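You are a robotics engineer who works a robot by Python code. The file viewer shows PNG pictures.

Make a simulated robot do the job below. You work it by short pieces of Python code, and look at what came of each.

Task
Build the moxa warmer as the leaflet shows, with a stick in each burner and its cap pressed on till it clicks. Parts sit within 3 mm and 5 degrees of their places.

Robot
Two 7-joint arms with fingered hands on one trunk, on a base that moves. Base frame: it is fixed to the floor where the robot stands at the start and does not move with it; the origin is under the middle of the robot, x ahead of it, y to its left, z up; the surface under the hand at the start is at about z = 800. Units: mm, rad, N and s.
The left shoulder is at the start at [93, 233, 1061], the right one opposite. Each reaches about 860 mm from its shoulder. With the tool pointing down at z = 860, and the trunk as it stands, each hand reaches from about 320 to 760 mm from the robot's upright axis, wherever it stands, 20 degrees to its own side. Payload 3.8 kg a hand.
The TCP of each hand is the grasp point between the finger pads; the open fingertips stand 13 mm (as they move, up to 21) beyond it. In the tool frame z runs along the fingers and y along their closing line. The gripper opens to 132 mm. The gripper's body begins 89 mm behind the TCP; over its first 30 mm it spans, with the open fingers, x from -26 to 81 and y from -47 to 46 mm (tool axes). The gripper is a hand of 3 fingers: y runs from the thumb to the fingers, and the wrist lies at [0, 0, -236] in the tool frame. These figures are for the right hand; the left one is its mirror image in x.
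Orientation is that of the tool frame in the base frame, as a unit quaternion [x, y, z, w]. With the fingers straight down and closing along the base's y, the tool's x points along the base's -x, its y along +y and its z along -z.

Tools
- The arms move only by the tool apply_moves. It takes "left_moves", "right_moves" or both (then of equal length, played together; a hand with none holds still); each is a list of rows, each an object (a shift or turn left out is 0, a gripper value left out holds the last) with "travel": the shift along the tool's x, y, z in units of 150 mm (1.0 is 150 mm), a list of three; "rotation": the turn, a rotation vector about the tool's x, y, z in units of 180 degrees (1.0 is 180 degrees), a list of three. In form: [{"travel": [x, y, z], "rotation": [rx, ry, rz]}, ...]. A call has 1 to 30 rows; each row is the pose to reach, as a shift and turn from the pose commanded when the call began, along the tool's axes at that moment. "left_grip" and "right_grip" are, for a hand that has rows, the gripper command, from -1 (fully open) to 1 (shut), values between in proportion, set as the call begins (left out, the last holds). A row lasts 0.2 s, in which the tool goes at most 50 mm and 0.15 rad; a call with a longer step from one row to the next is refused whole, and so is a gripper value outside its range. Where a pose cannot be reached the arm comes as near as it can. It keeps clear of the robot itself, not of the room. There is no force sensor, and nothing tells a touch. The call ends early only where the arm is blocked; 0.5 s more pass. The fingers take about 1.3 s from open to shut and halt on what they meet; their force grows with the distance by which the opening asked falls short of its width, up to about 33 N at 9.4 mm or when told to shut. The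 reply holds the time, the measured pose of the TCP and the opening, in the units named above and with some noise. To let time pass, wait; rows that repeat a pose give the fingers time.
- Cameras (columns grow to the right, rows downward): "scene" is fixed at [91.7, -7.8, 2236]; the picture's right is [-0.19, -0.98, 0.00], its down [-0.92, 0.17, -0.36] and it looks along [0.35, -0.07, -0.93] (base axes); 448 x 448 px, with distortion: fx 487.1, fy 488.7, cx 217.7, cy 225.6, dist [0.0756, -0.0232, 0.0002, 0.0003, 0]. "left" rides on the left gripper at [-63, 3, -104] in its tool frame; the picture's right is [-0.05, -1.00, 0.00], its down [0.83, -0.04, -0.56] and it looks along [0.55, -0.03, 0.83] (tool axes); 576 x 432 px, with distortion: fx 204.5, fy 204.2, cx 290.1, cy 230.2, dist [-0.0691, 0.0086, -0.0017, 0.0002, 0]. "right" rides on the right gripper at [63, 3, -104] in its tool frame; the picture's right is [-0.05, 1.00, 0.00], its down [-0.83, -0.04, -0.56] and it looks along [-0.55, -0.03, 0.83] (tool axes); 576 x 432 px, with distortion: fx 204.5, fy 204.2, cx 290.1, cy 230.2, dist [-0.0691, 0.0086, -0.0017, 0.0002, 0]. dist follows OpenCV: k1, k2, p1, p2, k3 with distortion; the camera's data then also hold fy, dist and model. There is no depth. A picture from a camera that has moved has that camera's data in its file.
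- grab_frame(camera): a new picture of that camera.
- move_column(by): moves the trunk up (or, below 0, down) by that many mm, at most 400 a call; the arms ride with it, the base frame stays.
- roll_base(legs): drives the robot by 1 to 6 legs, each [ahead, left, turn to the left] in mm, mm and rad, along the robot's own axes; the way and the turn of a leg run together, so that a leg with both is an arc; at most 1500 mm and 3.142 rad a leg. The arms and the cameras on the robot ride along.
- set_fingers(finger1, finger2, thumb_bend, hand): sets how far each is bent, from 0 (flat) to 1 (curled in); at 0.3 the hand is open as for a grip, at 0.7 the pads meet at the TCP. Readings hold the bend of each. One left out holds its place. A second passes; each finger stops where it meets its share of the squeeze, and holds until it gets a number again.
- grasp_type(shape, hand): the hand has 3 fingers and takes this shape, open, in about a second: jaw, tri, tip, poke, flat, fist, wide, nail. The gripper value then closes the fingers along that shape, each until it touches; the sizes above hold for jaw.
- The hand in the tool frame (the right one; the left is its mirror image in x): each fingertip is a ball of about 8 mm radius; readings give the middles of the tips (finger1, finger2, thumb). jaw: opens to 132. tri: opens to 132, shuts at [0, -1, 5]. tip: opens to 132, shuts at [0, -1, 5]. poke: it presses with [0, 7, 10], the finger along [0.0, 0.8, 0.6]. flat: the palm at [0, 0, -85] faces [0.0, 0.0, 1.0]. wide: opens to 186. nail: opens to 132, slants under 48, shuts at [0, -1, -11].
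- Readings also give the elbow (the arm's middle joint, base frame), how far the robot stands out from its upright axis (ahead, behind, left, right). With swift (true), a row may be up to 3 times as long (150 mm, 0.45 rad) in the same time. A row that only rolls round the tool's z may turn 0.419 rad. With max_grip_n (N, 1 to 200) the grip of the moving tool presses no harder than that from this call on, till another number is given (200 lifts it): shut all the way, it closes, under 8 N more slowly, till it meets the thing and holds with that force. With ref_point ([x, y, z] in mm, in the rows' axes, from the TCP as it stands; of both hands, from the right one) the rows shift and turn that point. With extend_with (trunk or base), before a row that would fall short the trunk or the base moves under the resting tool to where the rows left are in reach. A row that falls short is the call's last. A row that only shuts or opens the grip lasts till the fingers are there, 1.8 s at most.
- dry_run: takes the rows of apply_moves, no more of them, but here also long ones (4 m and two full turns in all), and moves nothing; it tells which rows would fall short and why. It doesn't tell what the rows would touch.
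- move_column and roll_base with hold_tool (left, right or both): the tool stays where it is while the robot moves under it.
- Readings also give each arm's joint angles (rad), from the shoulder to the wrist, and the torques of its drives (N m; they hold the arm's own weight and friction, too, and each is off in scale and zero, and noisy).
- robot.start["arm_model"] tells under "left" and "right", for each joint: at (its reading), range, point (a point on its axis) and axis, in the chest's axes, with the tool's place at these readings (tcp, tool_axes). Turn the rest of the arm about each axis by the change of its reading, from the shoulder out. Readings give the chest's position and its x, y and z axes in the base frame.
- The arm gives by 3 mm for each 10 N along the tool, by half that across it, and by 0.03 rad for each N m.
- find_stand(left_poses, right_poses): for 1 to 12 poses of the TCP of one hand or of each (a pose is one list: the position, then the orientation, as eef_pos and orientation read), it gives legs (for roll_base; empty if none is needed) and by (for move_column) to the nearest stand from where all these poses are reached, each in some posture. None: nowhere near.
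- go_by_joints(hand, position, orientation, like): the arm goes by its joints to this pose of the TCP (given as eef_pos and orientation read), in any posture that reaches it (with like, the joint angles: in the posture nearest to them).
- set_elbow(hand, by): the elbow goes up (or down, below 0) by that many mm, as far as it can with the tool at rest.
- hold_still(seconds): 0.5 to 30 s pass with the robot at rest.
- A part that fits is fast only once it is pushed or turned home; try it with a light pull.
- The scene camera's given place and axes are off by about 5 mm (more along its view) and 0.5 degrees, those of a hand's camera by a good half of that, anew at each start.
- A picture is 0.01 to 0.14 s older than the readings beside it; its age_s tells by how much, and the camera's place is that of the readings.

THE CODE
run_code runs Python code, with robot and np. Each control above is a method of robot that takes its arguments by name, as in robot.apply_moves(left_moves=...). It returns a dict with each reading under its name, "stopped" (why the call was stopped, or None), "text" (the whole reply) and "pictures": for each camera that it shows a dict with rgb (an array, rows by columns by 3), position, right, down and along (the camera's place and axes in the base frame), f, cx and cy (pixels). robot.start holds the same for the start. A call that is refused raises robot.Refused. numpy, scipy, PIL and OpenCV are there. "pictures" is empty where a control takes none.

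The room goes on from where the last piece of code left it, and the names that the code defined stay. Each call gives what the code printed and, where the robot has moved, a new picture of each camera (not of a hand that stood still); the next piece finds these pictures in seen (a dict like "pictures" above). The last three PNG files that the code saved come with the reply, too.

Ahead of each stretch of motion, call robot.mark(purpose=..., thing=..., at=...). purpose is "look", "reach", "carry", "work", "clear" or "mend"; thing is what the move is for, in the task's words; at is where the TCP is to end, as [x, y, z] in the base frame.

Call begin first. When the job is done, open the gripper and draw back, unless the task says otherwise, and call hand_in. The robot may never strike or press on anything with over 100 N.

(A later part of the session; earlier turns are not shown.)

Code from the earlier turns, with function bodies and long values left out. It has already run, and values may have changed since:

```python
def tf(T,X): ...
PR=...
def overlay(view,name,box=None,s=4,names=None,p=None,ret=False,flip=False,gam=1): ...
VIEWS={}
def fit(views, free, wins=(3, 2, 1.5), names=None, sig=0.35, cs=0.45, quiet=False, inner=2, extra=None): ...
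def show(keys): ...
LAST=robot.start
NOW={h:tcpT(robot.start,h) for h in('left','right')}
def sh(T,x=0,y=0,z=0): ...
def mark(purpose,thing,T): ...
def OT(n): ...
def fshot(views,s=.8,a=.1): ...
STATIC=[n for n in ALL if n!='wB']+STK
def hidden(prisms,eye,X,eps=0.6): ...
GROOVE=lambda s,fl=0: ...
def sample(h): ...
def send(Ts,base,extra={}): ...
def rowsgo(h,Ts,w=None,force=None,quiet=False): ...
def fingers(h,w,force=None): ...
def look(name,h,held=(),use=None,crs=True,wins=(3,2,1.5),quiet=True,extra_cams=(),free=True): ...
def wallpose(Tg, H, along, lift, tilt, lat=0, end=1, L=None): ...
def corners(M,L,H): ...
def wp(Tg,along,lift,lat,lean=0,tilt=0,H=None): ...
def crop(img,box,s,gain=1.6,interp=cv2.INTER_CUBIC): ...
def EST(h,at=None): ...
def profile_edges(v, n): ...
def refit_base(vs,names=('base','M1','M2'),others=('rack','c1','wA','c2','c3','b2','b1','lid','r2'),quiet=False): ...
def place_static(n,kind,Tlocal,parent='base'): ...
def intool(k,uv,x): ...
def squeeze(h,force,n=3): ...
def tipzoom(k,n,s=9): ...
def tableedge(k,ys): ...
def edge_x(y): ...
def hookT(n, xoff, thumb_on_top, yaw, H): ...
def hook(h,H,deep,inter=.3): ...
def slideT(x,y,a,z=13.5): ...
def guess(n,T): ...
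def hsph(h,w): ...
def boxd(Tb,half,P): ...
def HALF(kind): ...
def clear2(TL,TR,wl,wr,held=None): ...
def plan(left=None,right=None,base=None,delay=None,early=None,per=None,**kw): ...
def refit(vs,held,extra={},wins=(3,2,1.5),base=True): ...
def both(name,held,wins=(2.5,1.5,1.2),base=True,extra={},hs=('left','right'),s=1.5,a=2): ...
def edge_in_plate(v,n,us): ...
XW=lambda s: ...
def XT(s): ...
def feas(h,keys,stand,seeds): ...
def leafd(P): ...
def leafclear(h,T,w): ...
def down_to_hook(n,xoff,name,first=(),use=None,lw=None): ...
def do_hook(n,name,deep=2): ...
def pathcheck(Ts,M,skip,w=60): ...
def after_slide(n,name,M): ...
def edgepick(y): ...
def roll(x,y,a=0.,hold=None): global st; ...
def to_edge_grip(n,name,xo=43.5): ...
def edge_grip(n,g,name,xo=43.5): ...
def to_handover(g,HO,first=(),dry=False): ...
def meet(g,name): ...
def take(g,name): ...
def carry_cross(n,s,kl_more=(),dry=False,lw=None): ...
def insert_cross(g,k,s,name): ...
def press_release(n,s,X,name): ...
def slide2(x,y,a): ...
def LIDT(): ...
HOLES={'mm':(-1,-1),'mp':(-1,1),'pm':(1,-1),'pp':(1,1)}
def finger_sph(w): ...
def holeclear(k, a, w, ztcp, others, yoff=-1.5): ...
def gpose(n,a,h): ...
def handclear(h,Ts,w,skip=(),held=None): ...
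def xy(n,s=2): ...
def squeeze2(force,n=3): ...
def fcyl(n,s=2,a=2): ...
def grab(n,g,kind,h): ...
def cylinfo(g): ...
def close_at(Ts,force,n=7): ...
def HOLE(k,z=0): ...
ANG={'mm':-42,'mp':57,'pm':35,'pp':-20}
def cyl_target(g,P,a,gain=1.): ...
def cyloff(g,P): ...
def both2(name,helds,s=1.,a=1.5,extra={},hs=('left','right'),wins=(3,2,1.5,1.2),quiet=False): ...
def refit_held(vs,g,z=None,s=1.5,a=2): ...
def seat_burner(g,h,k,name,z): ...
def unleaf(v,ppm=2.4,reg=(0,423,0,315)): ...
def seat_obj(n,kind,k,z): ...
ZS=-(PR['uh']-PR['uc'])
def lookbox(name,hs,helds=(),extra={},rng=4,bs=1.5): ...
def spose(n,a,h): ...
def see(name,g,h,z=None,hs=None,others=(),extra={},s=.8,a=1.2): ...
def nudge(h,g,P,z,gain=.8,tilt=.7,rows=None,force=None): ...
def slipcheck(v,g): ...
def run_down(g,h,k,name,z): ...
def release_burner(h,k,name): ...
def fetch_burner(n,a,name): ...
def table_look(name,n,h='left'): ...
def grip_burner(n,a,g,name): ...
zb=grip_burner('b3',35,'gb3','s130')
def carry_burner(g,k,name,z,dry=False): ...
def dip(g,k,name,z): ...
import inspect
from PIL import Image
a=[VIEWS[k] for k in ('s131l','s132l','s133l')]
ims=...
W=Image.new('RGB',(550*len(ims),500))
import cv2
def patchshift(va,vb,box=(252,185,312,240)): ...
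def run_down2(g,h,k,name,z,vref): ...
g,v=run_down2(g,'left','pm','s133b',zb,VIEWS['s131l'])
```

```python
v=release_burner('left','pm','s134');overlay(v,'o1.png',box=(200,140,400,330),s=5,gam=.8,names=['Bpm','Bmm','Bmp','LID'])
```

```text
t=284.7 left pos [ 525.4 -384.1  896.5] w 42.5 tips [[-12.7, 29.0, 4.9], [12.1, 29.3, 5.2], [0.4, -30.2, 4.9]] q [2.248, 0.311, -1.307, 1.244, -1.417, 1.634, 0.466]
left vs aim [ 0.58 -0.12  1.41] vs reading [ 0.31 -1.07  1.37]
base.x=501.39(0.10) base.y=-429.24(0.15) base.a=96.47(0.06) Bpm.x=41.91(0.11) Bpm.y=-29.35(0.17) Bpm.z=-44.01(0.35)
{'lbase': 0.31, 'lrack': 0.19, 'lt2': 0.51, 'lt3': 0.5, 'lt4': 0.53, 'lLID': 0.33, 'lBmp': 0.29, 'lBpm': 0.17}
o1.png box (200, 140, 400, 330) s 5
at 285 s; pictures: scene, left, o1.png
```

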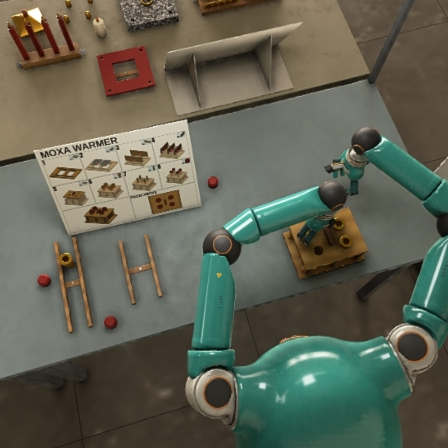

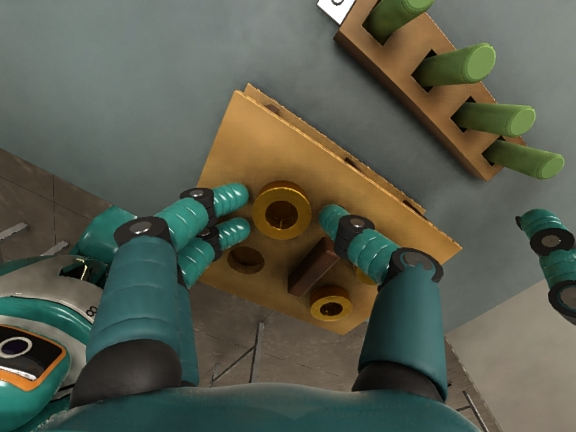

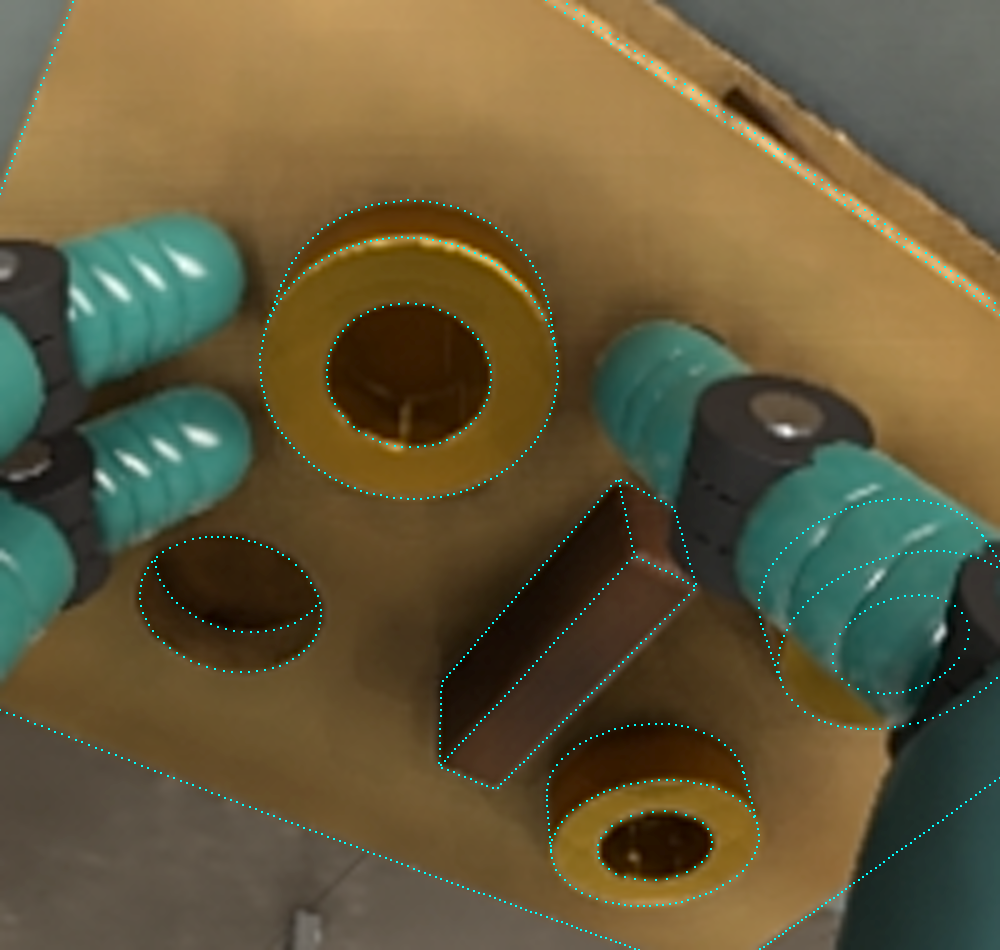

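```python
print(STATIC)
v=fetch_burner('b4',-20,'s135');overlay(v,'o1.png',box=(180,120,400,320),s=4,gam=.8)
```

```text
['base', 'b4', 'k1', 'k2', 'k3', 'r1', 'r2', 'rack', 't1', 't2', 't3', 't4', 'M1', 'M2', 'W1', 'W2', 'X1', 'X2', 'X3', 'LID', 'Bmm', 'Bmp', 'Bpm']
left clearance {'b4': 10}
rows 21
t=289.3 left pos [593.6 336.1 866.1] w 51.5 tips [[-12.5, 33.5, 5.3], [11.9, 33.5, 5.6], [-0.3, -34.3, 3.5]] q [1.656, 1.566, -1.14, 1.025, -1.431, 1.592, -2.046] | err mm [ 2.23  1.45 -4.13] deg [-0.21  0.15  0.19]
coarse {'s135left.0': np.float64(0.7), 's135left.1': np.float64(-0.7), 's135left.2': np.float64(0.7)} score 16.7 median 8.2
coarse {'b4.x': np.float64(-0.0), 'b4.y': np.float64(-0.0)} score 18.8 median 6.9
b4.x=591.85(0.13) b4.y=335.98(0.09)
vs aim [ 0.67  1.11 -3.95] vs reading [-1.56 -0.34  0.18]
b4 top in tool [0.27 0.16 8.42]
o1.png box (180, 120, 400, 320) s 4
at 289 s; pictures: scene, left, o1.png
```

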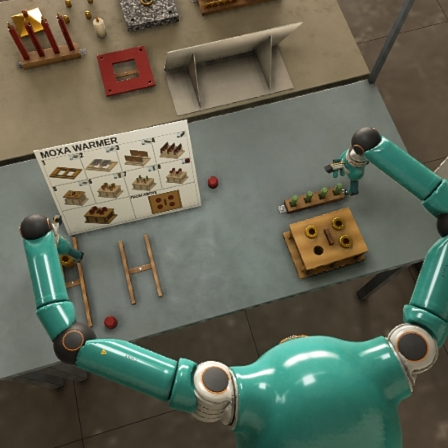

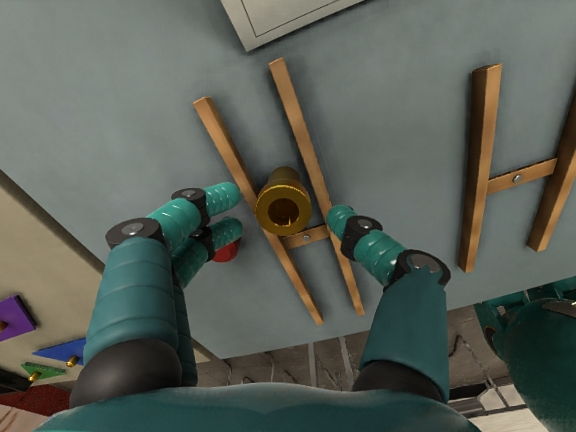

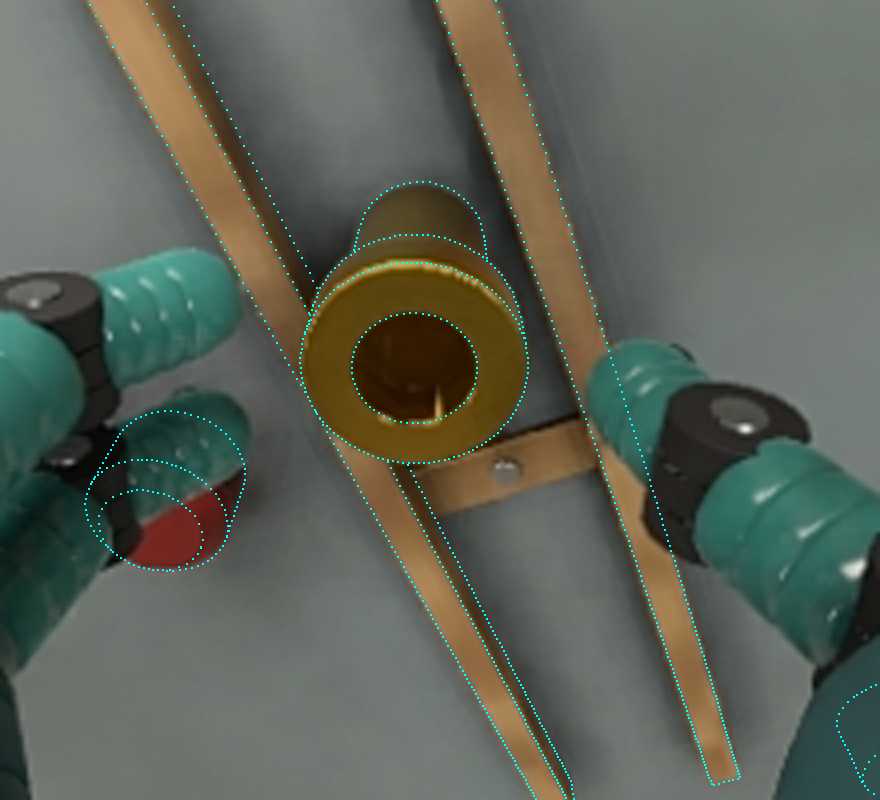

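```python
zb=grip_burner('b4',-20,'gb4','s136');print(zb)
```

```text
vs aim [-0.55  0.62  0.73]
top in tool [-0.72  1.07  1.06]
t=291.7 left pos [590.4 333.5 858.7] w 28.8 tips [[-11.7, 21.2, 4.5], [11.5, 22.7, 5.1], [0.2, -22.5, 3.3]] q [1.637, 1.573, -1.14, 1.049, -1.424, 1.571, -2.033]
gb4 bottom in tool [ 0.63  0.51 57.82] axis [ 0.77 -1.26] deg
o.png box (200, 140, 380, 290) s 5
57.9062685902818
at 292 s; pictures: scene, left, o.png
```

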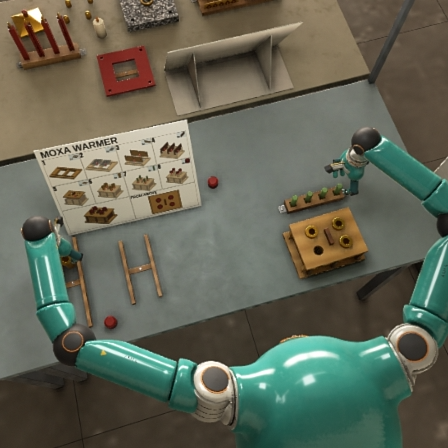

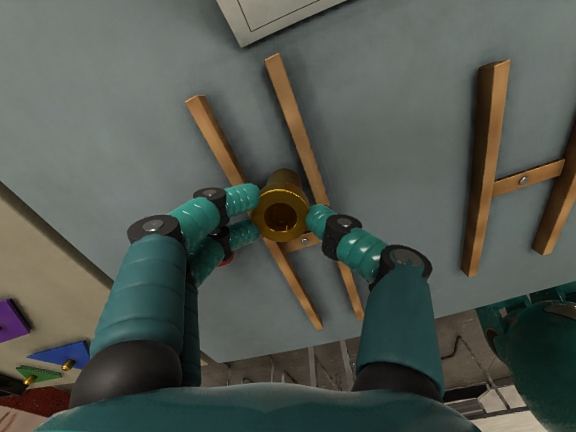

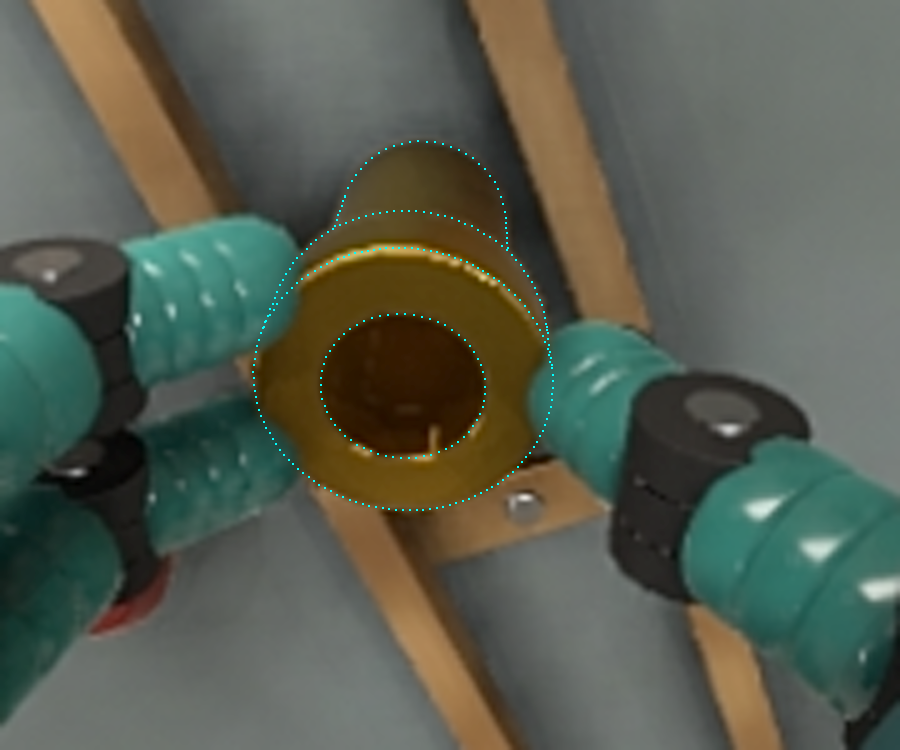

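```python
g,v=carry_burner('gb4','pp','s137',zb);overlay(v,'o1.png',box=(200,130,380,290),s=5,gam=.8,names=[g,'LID'])
```

```text
left clearance {'LID': 15, 'Bpm': 26}
hand-hand, hand-plate: [(108, 0), (102, 0), (98, 0), (95, 0)]
rows 24
t=297.0 left pos [ 467.8 -391.   945. ] w 28.8 tips [[-11.7, 21.2, 4.5], [11.5, 22.7, 5.1], [-0.2, -21.5, 3.4]] q [2.347, 0.332, -1.251, 1.421, -1.346, 1.682, -0.304] | err mm [-0.25  0.94 -2.6 ] deg [0.15 0.03 0.19]
left vs aim [-1.26  0.97 -1.26] fit {'lLID': 0.22, 'l37g': 0.23} base [np.float64(501.56), np.float64(-428.82), np.float64(96.36)]
s137g bottom in tool [ 0.12  0.32 57.84] axis [ 0.61 -1.39] deg
s137g bottom vs goal [-1.17  0.22  5.73] tilt deg [-0.05  0.07]
o1.png box (200, 130, 380, 290) s 5
at 297 s; pictures: scene, left, o1.png
```

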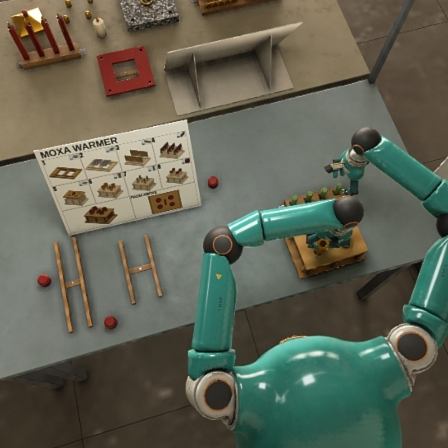

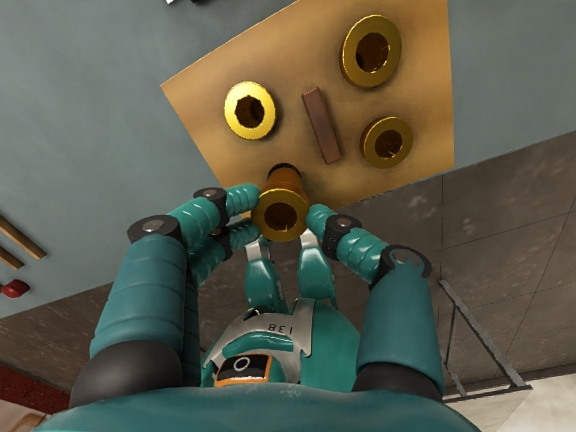

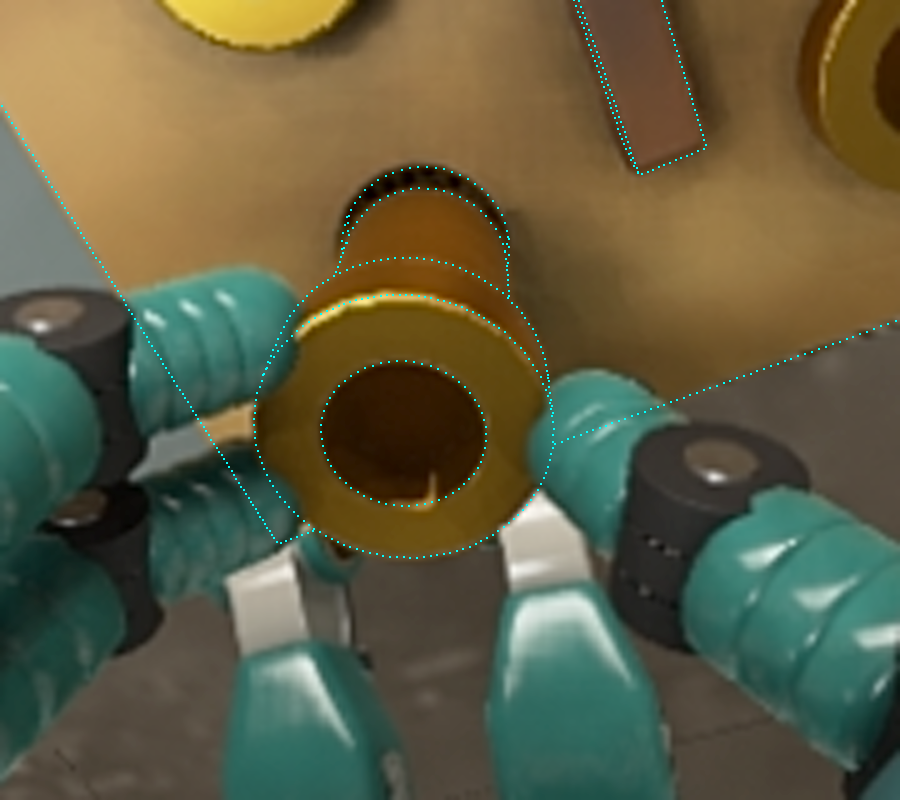

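```python
g,v,d=dip(g,'pp','s138',zb);print(patchshift(VIEWS['s137l'],v));overlay(v,'o1.png',box=(230,140,340,250),s=8,gam=.8,names=[g,'LID'])
```

```text
left vs aim [-0.41  0.51  0.11] fit {'lLID': 0.22, 'l38g': 0.28} base [np.float64(501.63), np.float64(-428.44), np.float64(96.36)]
s138g bottom in tool [ 0.41  0.14 57.84] axis [ 0.91 -1.58] deg
s138g bottom vs goal [-0.89 -0.18 -1.45] tilt deg [0.25 0.2 ]
(np.int64(0), np.int64(0), 0.99)
o1.png box (230, 140, 340, 250) s 8
at 298 s; pictures: scene, left, o1.png
```

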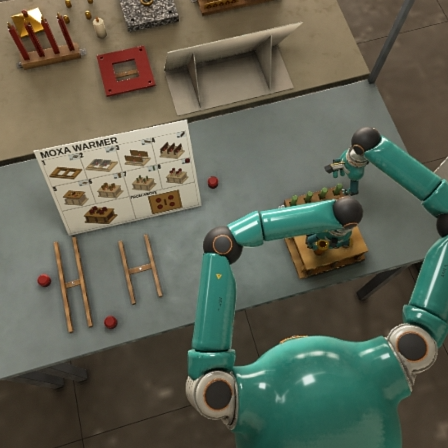

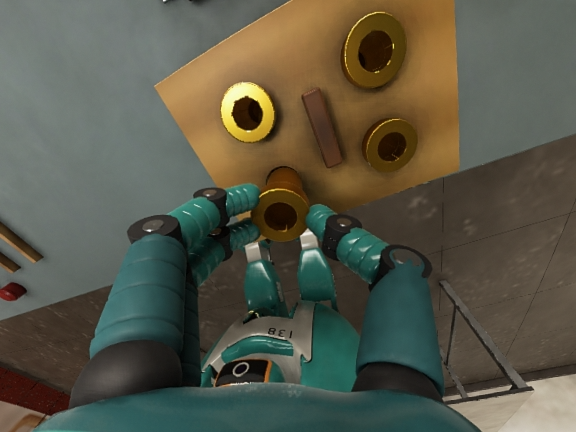

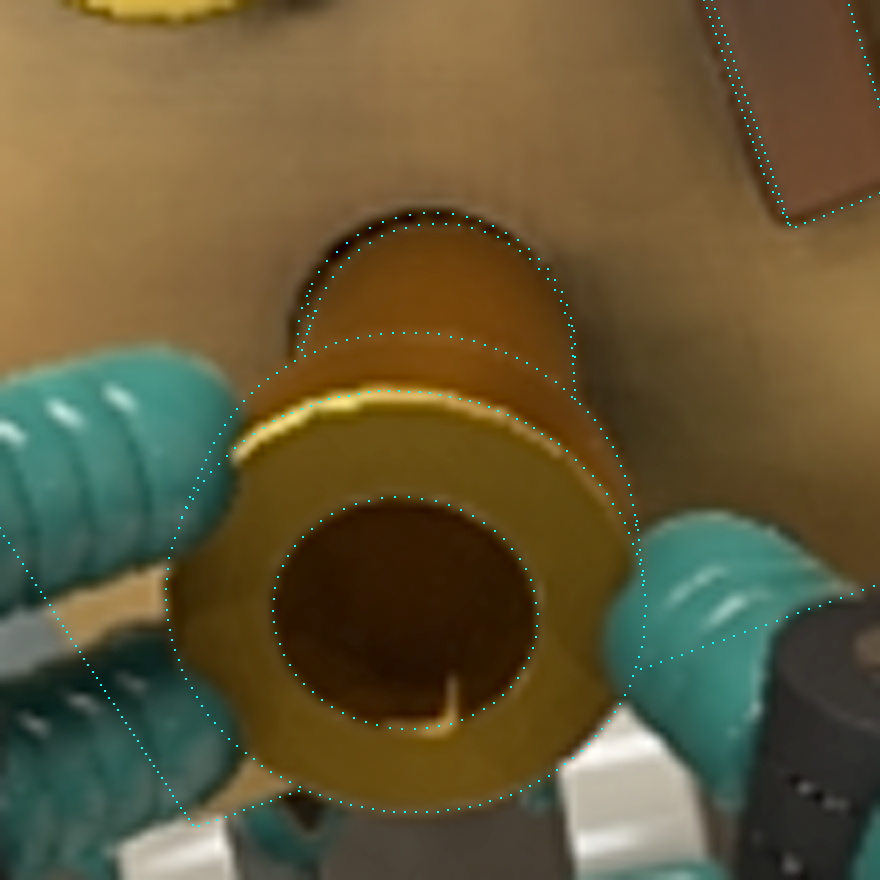

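```python
nudge('left',g,HOLE('pp'),None,gain=.55,tilt=.3,rows=[-4.5,-7,-10,-14])
g,v=see('s139',g,'left',zb);d=cyloff(g,HOLE('pp'));ps=patchshift(VIEWS['s137l'],v);print(ps)
if abs(ps[1])<=1 and ps[2]>.85 and d[2]<-11:
    g,v=run_down2(g,'left','pp','s139b',zb,VIEWS['s137l'])
```

```text
left vs aim [0.9  2.29 7.7 ] fit {'lLID': 0.2, 'l39g': 0.48} base [np.float64(501.6), np.float64(-428.38), np.float64(96.36)]
s139g bottom in tool [ 1.45 -0.16 57.81] axis [ 0.17 -1.98] deg
s139g bottom vs goal [-0.14  1.71 -6.12] tilt deg [-0.47  0.94]
(np.int64(0), np.int64(3), 0.93)
at 299 s; pictures: scene, left
```

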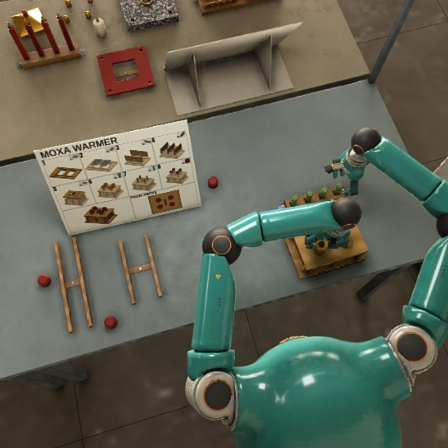

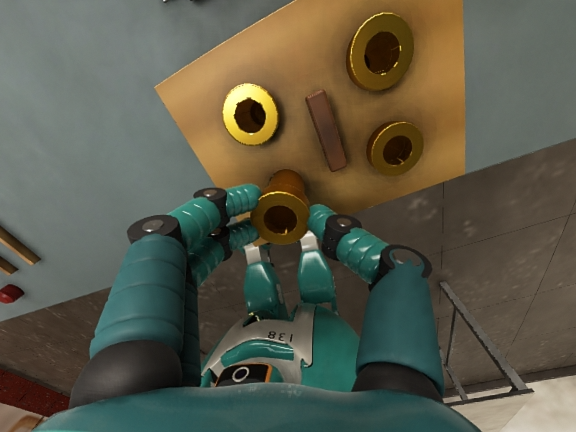

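```python
a=[VIEWS[k] for k in ('s137l','s138l','s139l')]
ims=[Image.fromarray((255*(np.clip(x['c']['rgb'],0,255)/255)**.7).astype('uint8')[150:255,240:330]).resize((540,630),Image.BICUBIC) for x in a]
W=Image.new('RGB',(540*len(ims),630))
for i,m in enumerate(ims): W.paste(m,(540*i,0))
W.save('o2.png')
fit([v],{**fcyl(g),g+'.z':(None,5)},wins=(3,2,1.5),names=[g],quiet=True);cylinfo(g);cyloff(g,HOLE('pp'))
overlay(v,'o1.png',box=(230,140,340,250),s=8,gam=.7,names=[g,'LID']);print({k:PR[k] for k in PR if k.startswith('l') and len(k)<5})
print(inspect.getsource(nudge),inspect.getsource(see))
```

```text
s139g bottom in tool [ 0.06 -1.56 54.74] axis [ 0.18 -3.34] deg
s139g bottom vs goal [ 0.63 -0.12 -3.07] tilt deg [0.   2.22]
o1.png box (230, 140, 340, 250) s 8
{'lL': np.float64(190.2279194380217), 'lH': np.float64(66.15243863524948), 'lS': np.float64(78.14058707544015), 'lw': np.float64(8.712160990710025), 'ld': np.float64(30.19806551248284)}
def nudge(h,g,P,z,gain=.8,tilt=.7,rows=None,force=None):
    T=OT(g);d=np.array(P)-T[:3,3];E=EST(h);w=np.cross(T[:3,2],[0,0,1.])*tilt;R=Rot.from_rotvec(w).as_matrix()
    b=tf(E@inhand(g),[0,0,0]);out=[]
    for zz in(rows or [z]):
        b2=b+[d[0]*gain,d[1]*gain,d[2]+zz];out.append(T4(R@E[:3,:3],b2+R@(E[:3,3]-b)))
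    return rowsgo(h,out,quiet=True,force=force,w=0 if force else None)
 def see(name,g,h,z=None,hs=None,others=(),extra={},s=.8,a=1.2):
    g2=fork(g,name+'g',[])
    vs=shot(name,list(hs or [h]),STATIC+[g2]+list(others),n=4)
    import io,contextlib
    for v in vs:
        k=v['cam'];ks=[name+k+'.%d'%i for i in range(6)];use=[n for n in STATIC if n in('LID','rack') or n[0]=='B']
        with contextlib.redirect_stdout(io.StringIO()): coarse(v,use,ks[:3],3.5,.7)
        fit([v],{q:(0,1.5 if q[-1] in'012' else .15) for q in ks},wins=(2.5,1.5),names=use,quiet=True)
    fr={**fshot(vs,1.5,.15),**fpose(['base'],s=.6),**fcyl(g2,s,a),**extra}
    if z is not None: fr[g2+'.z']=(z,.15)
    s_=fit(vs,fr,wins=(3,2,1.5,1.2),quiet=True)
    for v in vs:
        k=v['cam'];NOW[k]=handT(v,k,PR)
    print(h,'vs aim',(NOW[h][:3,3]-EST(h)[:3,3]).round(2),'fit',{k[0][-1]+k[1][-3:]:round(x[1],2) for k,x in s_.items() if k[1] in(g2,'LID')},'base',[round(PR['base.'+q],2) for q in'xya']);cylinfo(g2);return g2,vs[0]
at 299 s; pictures: o2.png, o1.png
```

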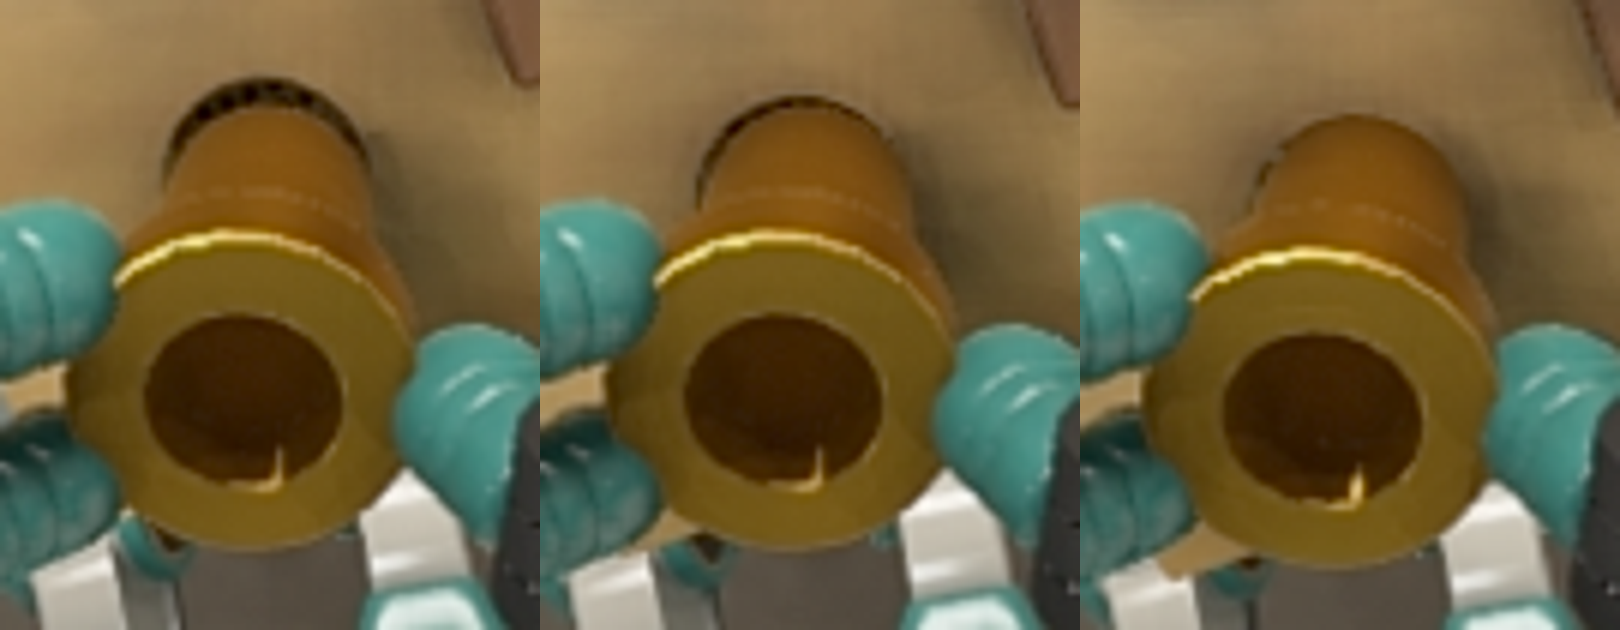

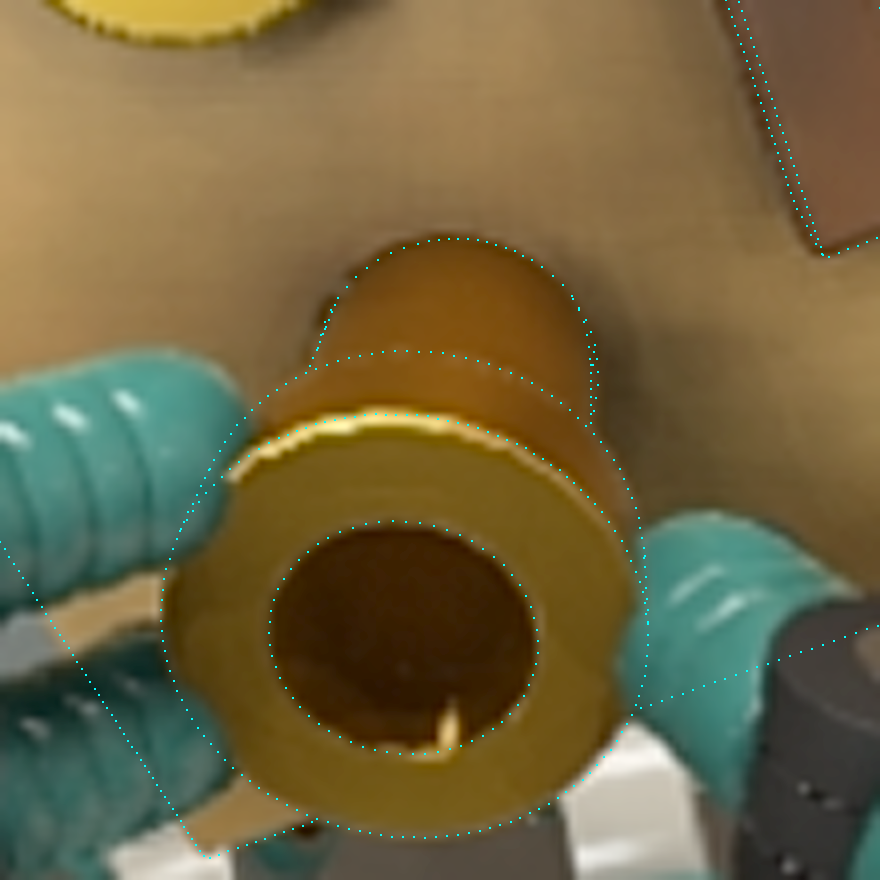

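```python
mark('mend','burner',sh(NOW['left'],z=3))
E=EST('left');zb=PR[g+'.z'];print(zb)
rowsgo('left',[sh(E,0,0,4),sh(E,.1,.4,8),sh(E,.2,.9,11)],quiet=True)
g,v=see('s140',g,'left',None);d=cyloff(g,HOLE('pp'));print(patchshift(VIEWS['s137l'],v))
def strip(keys,box=(240,150,330,255),s=6,gam=.7,fn='o2.png'):
    x0,y0,x1,y1=box
    ims=[Image.fromarray((255*(np.clip(VIEWS[k]['c']['rgb'],0,255)/255)**gam).astype('uint8')[y0:y1,x0:x1]).resize(((x1-x0)*s,(y1-y0)*s),Image.BICUBIC) for k in keys]
    W=Image.new('RGB',(ims[0].size[0]*len(ims),ims[0].size[1]))
    for i,m in enumerate(ims): W.paste(m,(ims[0].size[0]*i,0))
    W.save(fn)
strip(['s132l','s138l','s140l'],box=(255,150,315,200),s=9)
```

```text
54.74278190223404
left vs aim [1.32 0.41 1.63] fit {'lLID': 0.17, 'l40g': 0.24} base [np.float64(501.52), np.float64(-428.29), np.float64(96.4)]
s140g bottom in tool [-0.27 -1.75 55.42] axis [ 0.17 -2.71] deg
s140g bottom vs goal [ 1.38 -1.23  1.13] tilt deg [-0.06  1.5 ]
(np.int64(1), np.int64(2), 0.95)
at 300 s; pictures: scene, left, o2.png
```

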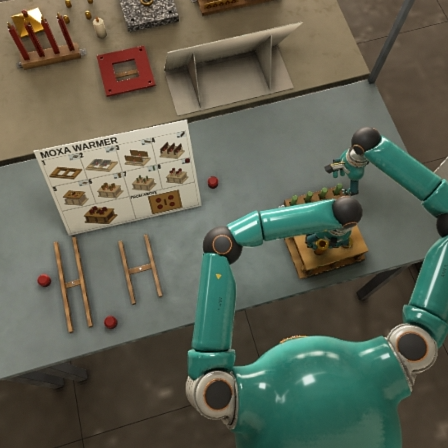

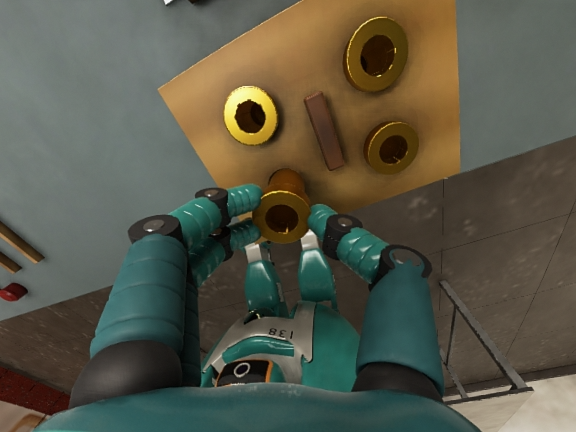

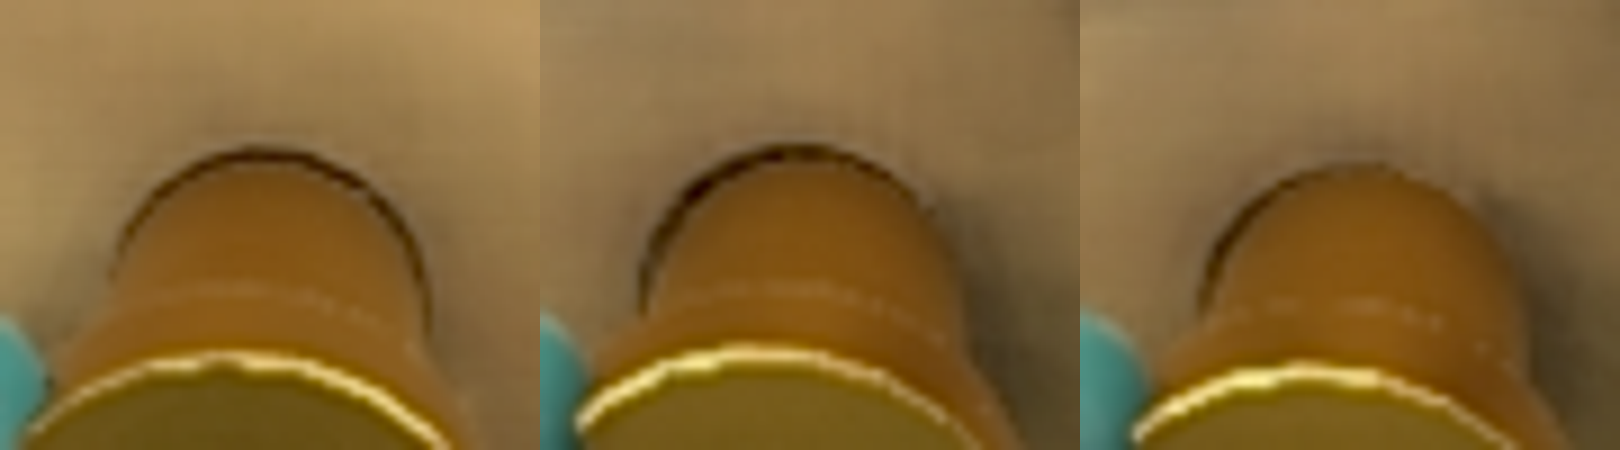

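```python
zb=PR[g+'.z'];P=OT(g)[:3,3]+[-.9,1.35,0]
nudge('left',g,P,.3,gain=1.,tilt=.7)
g,v=see('s141',g,'left',zb);d=cyloff(g,HOLE('pp'));print(patchshift(VIEWS['s140l'],v))
strip(['s132l','s140l','s141l'],box=(255,150,315,200),s=9)
```

```text
left vs aim [2.19 0.18 2.36] fit {'lLID': 0.22, 'l41g': 0.23} base [np.float64(501.43), np.float64(-428.33), np.float64(96.41)]
s141g bottom in tool [-0.65 -1.87 55.42] axis [-0.2 -2.8] deg
s141g bottom vs goal [ 1.97 -0.41  2.15] tilt deg [-0.57  0.77]
(np.int64(0), np.int64(0), 0.99)
at 300 s; pictures: scene, o2.png
```

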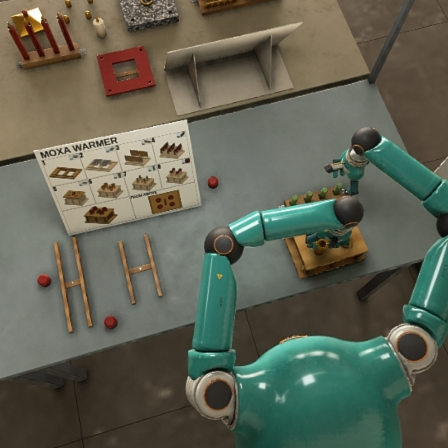

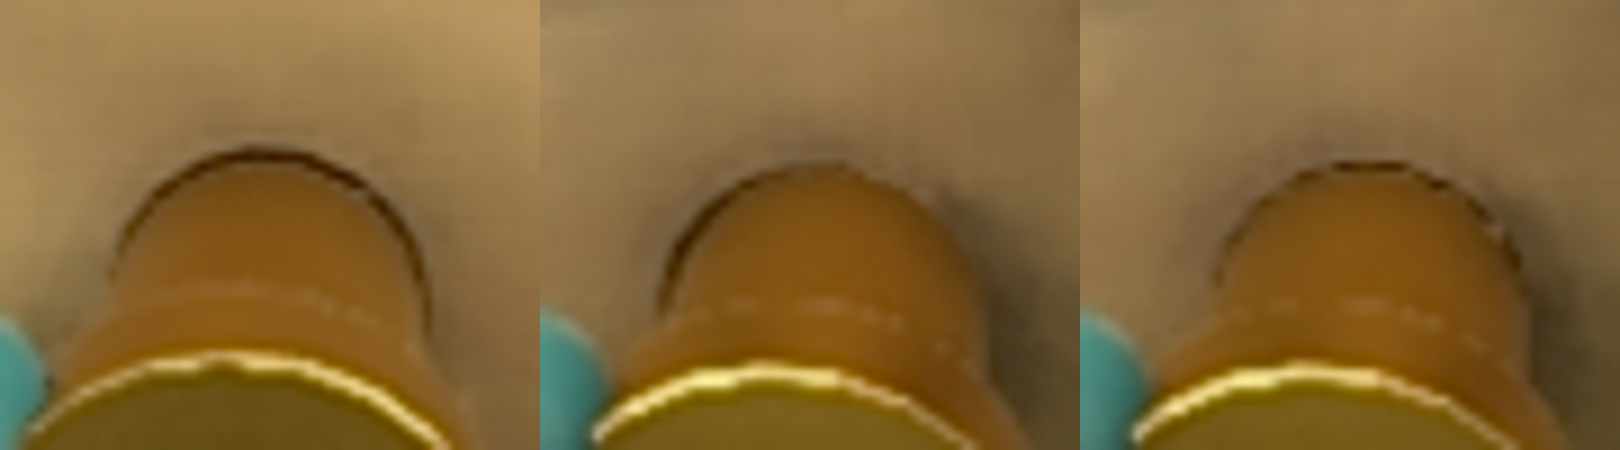

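```python
P=OT(g)[:3,3]+[-1.5,.4,0]
nudge('left',g,P,None,gain=1.,tilt=0,rows=[0,-2,-4.5])
g,v=see('s142',g,'left',zb);d=cyloff(g,HOLE('pp'));print(patchshift(VIEWS['s140l'],v))
strip(['s132l','s141l','s142l'],box=(255,150,315,200),s=9)
```

```text
left vs aim [1.19 0.47 1.55] fit {'lLID': 0.21, 'l42g': 0.2} base [np.float64(501.23), np.float64(-428.32), np.float64(96.41)]
s142g bottom in tool [-0.96 -2.19 55.43] axis [-0.5  -3.18] deg
s142g bottom vs goal [-0.11 -0.1  -3.16] tilt deg [-0.73  1.18]
(np.int64(0), np.int64(0), 0.99)
at 301 s; pictures: scene, left, o2.png
```

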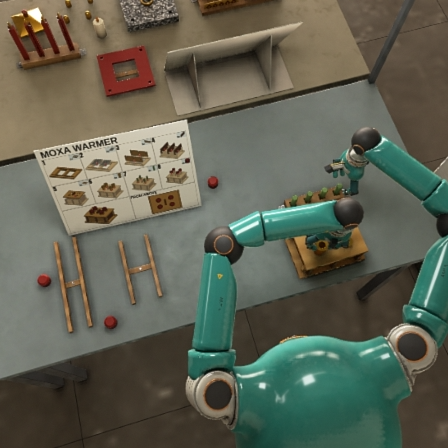

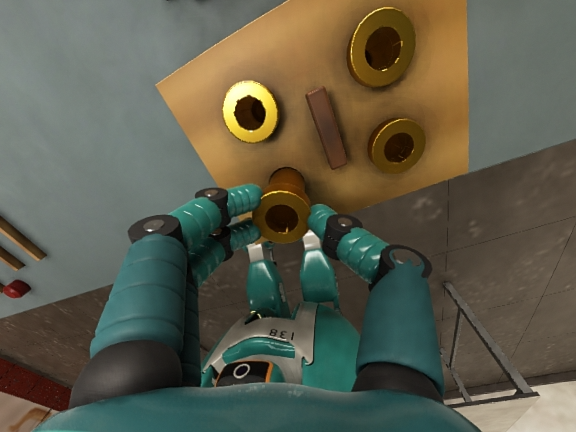

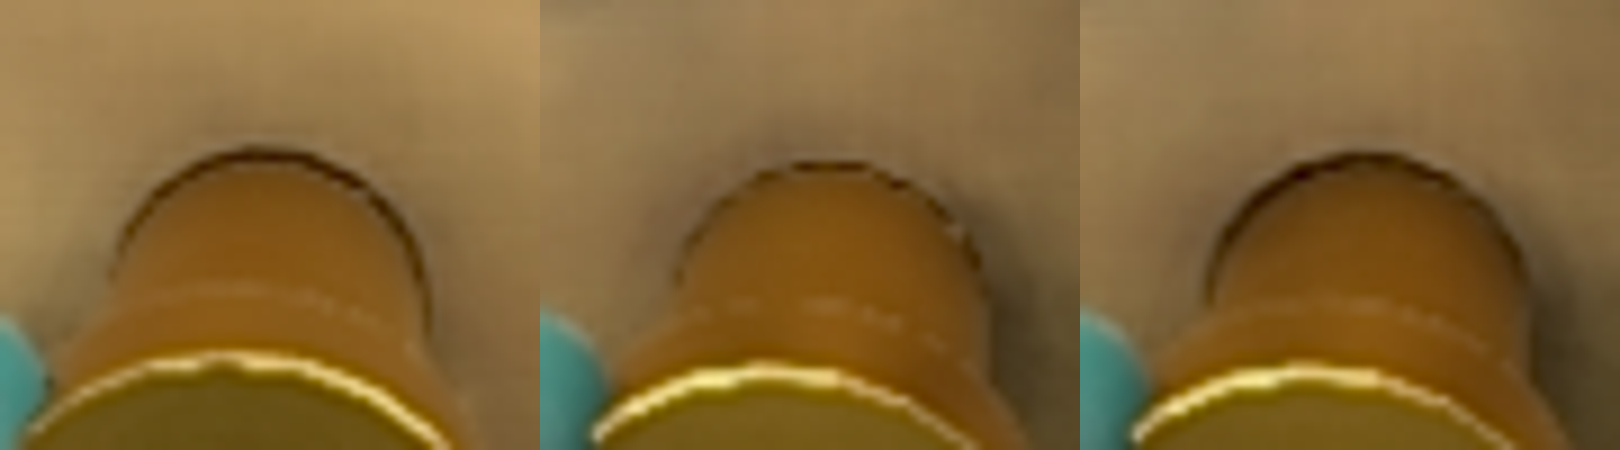

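```python
mark('carry','burner',cyl_target(g,HOLE('pp',ZS),ANG['pp']))
nudge('left',g,OT(g)[:3,3]*[1,1,0]+[0,0,HOLE('pp')[2]],None,gain=0,tilt=.3,rows=[-5.5,-8,-11,-14])
g,v=see('s143',g,'left',zb);d=cyloff(g,HOLE('pp'));ps=patchshift(VIEWS['s142l'],v);print(ps)
if abs(ps[1])<=1 and ps[2]>.85 and d[2]<-10.5:
    g,v=run_down2(g,'left','pp','s143b',zb,VIEWS['s142l'])
```

```text
left vs aim [1.07 1.18 1.65] fit {'lLID': 0.19, 'l43g': 0.16} base [np.float64(501.28), np.float64(-428.19), np.float64(96.38)]
s143g bottom in tool [-1.1  -2.29 55.45] axis [-0.67 -3.27] deg
s143g bottom vs goal [ -0.25   0.35 -13.84] tilt deg [-0.43  0.78]
(np.int64(0), np.int64(0), 0.96)
left vs aim [0.86 1.57 1.19] fit {'lLID': 0.2, 'l3bg': 0.18} base [np.float64(501.16), np.float64(-427.69), np.float64(96.39)]
s143bg bottom in tool [-0.59 -2.2  55.44] axis [-0.25 -3.24] deg
s143bg bottom vs goal [0.16 0.19 3.52] tilt deg [-0.09  0.68]
patch (np.int64(0), np.int64(0), 0.7) hand above lid 14.2
at 304 s; pictures: scene, left
```

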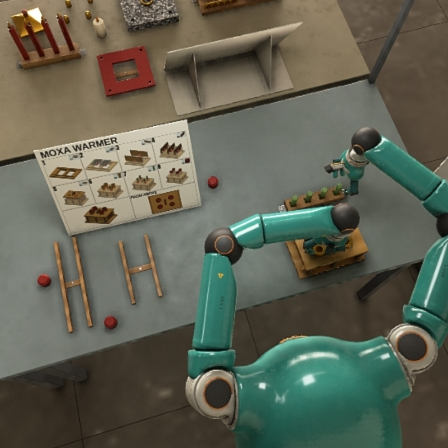

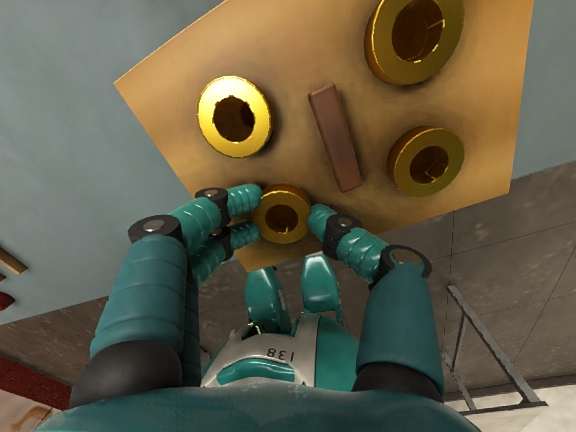

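```python
v=release_burner('left','pp','s144')
fr={**fshot([v],1.5,.15)}
for k in ('mm','mp','pm','pp'): fr.update({'B'+k+'.'+q:(None,1.5) for q in'xyz'})
fit([v],fr,wins=(2,1.5,1.2),quiet=True);show([k for k in fr if k[0]=='B'])
overlay(v,'o1.png',box=(100,0,540,290),s=3,gam=.8,names=['Bpm','Bmm','Bmp','Bpp','LID']);print(HOLES)
```

```text
t=305.2 left pos [ 467.1 -390.1  897.3] w 44.6 tips [[-12.2, 29.8, 4.8], [11.8, 29.1, 4.6], [-0.4, -30.7, 3.9]] q [2.279, 0.305, -1.309, 1.438, -1.403, 1.634, -0.293]
left vs aim [0.51 2.15 1.27] vs reading [ 0.56  2.11 -0.24]
base.x=500.70(0.86) base.y=-426.91(0.70) base.a=96.39(0.09) Bpp.x=43.13(0.11) Bpp.y=27.52(0.15) Bpp.z=-44.50(0.33)
{'lr2': 0.09, 'lLID': 0.21, 'lBmm': 0.22, 'lBmp': 0.22, 'lBpm': 0.47, 'lBpp': 0.13}
Bmm.x=-41.37(0.10) Bmm.y=-28.63(0.07) Bmm.z=-44.26(0.19) Bmp.x=-40.69(0.15) Bmp.y=28.56(0.14) Bmp.z=-44.30(0.28) Bpm.x=42.84(0.11) Bpm.y=-29.31(0.08) Bpm.z=-46.87(0.27) Bpp.x=43.07(0.12) Bpp.y=27.45(0.16) Bpp.z=-44.46(0.33)
o1.png box (100, 0, 540, 290) s 3
{'mm': (-1, -1), 'mp': (-1, 1), 'pm': (1, -1), 'pp': (1, 1)}
at 305 s; pictures: scene, left, o1.png
```

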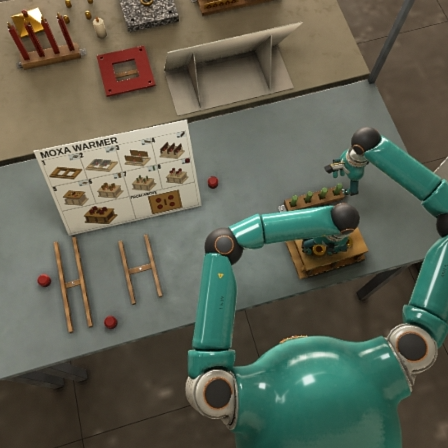

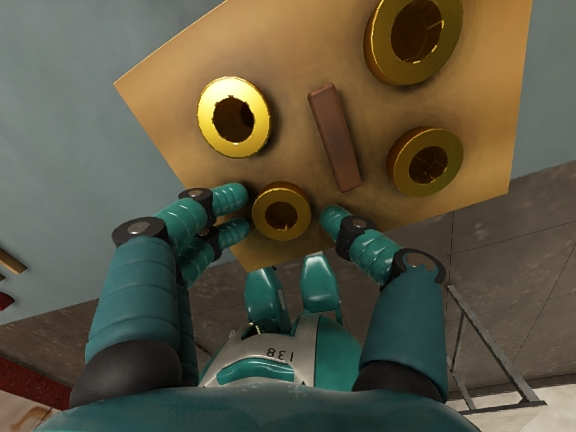

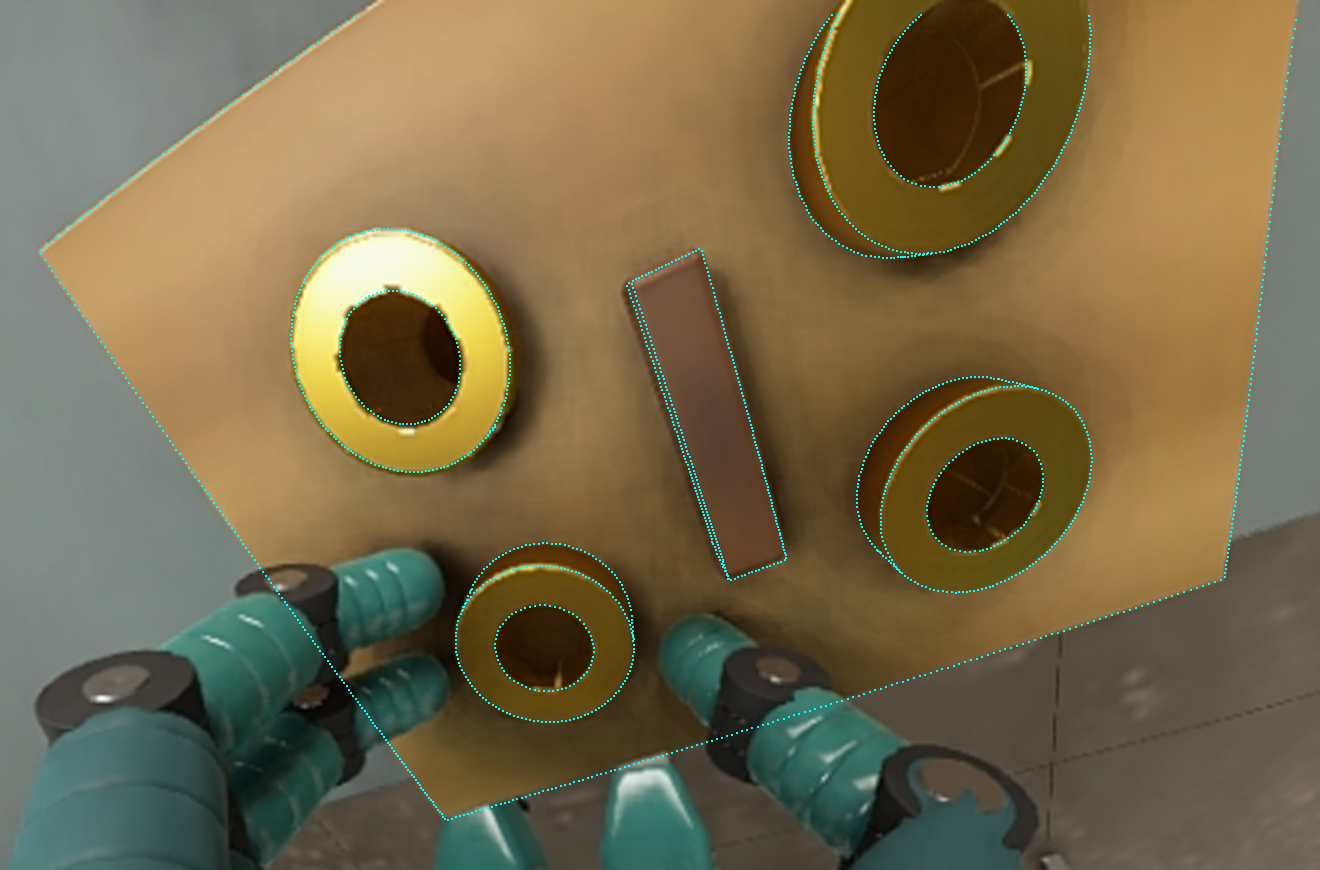

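```python
for k in ('mm','mp','pm','pp'): PR['B'+k+'.z']=-44.5
PR['Bpm.x'],PR['Bpm.y']=42.2,-29.3
print({n:OT(n)[:3,3].round(1) for n in ('t1','t2','t3','t4','k1','k2','k3','rack','Bmm','Bmp','Bpm','Bpp','LID')})
print({k:round(float(v),1) for k,v in PR.items() if '.' not in k and not k.startswith('s1')})
```

```text
{'t1': array([ 647.5, -368.4,  804. ]), 't2': array([ 651.7, -416.8,  804. ]), 't3': array([ 655.6, -464.3,  804. ]), 't4': array([ 660.3, -511.9,  804. ]), 'k1': array([ 777.1, -136.7,  801. ]), 'k2': array([393.5, 235.6, 801. ]), 'k3': array([553.8, 413.1, 801. ]), 'rack': array([ 655.3, -440.1,  801. ]), 'Bmm': array([ 534.1, -464.1,  838.2]), 'Bmp': array([ 477.3, -470.1,  838.2]), 'Bpm': array([ 525.1, -381. ,  838.3]), 'Bpp': array([ 468.6, -386.8,  838.3]), 'LID': array([ 500.9, -426.4,  882.7])}
{'tz': 801.0, 't': 7.9, 'lL': 190.2, 'lH': 66.2, 'lS': 78.1, 'lw': 8.7, 'ld': 30.2, 'cL': 144.1, 'cH': 59.5, 'cS': 55.1, 'cw': 8.8, 'cd': 30.2, 'dL': 190.0, 'dW': 144.1, 'dt': 9.6, 'hr': 14.3, 'hx': 42.0, 'hy': 28.0, 'kw': 10.3, 'kl': 49.0, 'kh': 17.5, 'bL': 210.0, 'bW': 150.2, 'bt': 11.6, 'gL': 191.1, 'gw': 8.8, 'gS': 55.1, 'ra': 63.0, 'rb': 90.9, 'rS': 39.1, 'wa': 49.9, 'wb': 77.8, 'rd': 6.0, 'ma': 61.5, 'mb': 90.0, 'mt': 2.6, 'mk': 13.0, 'mk2': 13.3, 'mh': 17.6, 'ur': 13.6, 'uR': 17.9, 'ui': 9.9, 'uh': 56.8, 'uc': 12.0, 'pr': 16.7, 'ph': 26.0, 'sr': 8.3, 'sh': 68.5, 'aL': 279.1, 'aw': 9.4, 'aS': 28.0, 'ah': 13.5, 'eL': 199.4, 'ew': 9.5, 'eS': 40.0, 'eh': 13.4, 'qL': 184.4, 'qW': 40.3, 'qa': 19.2, 'qS': 48.0, 'qh': 23.8, 'pc': 5.1, 'pr2': 12.0, 'rv': 7.9, 'rsh': -0.0}
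at 305 s; pictures: none, as the robot has not moved
```

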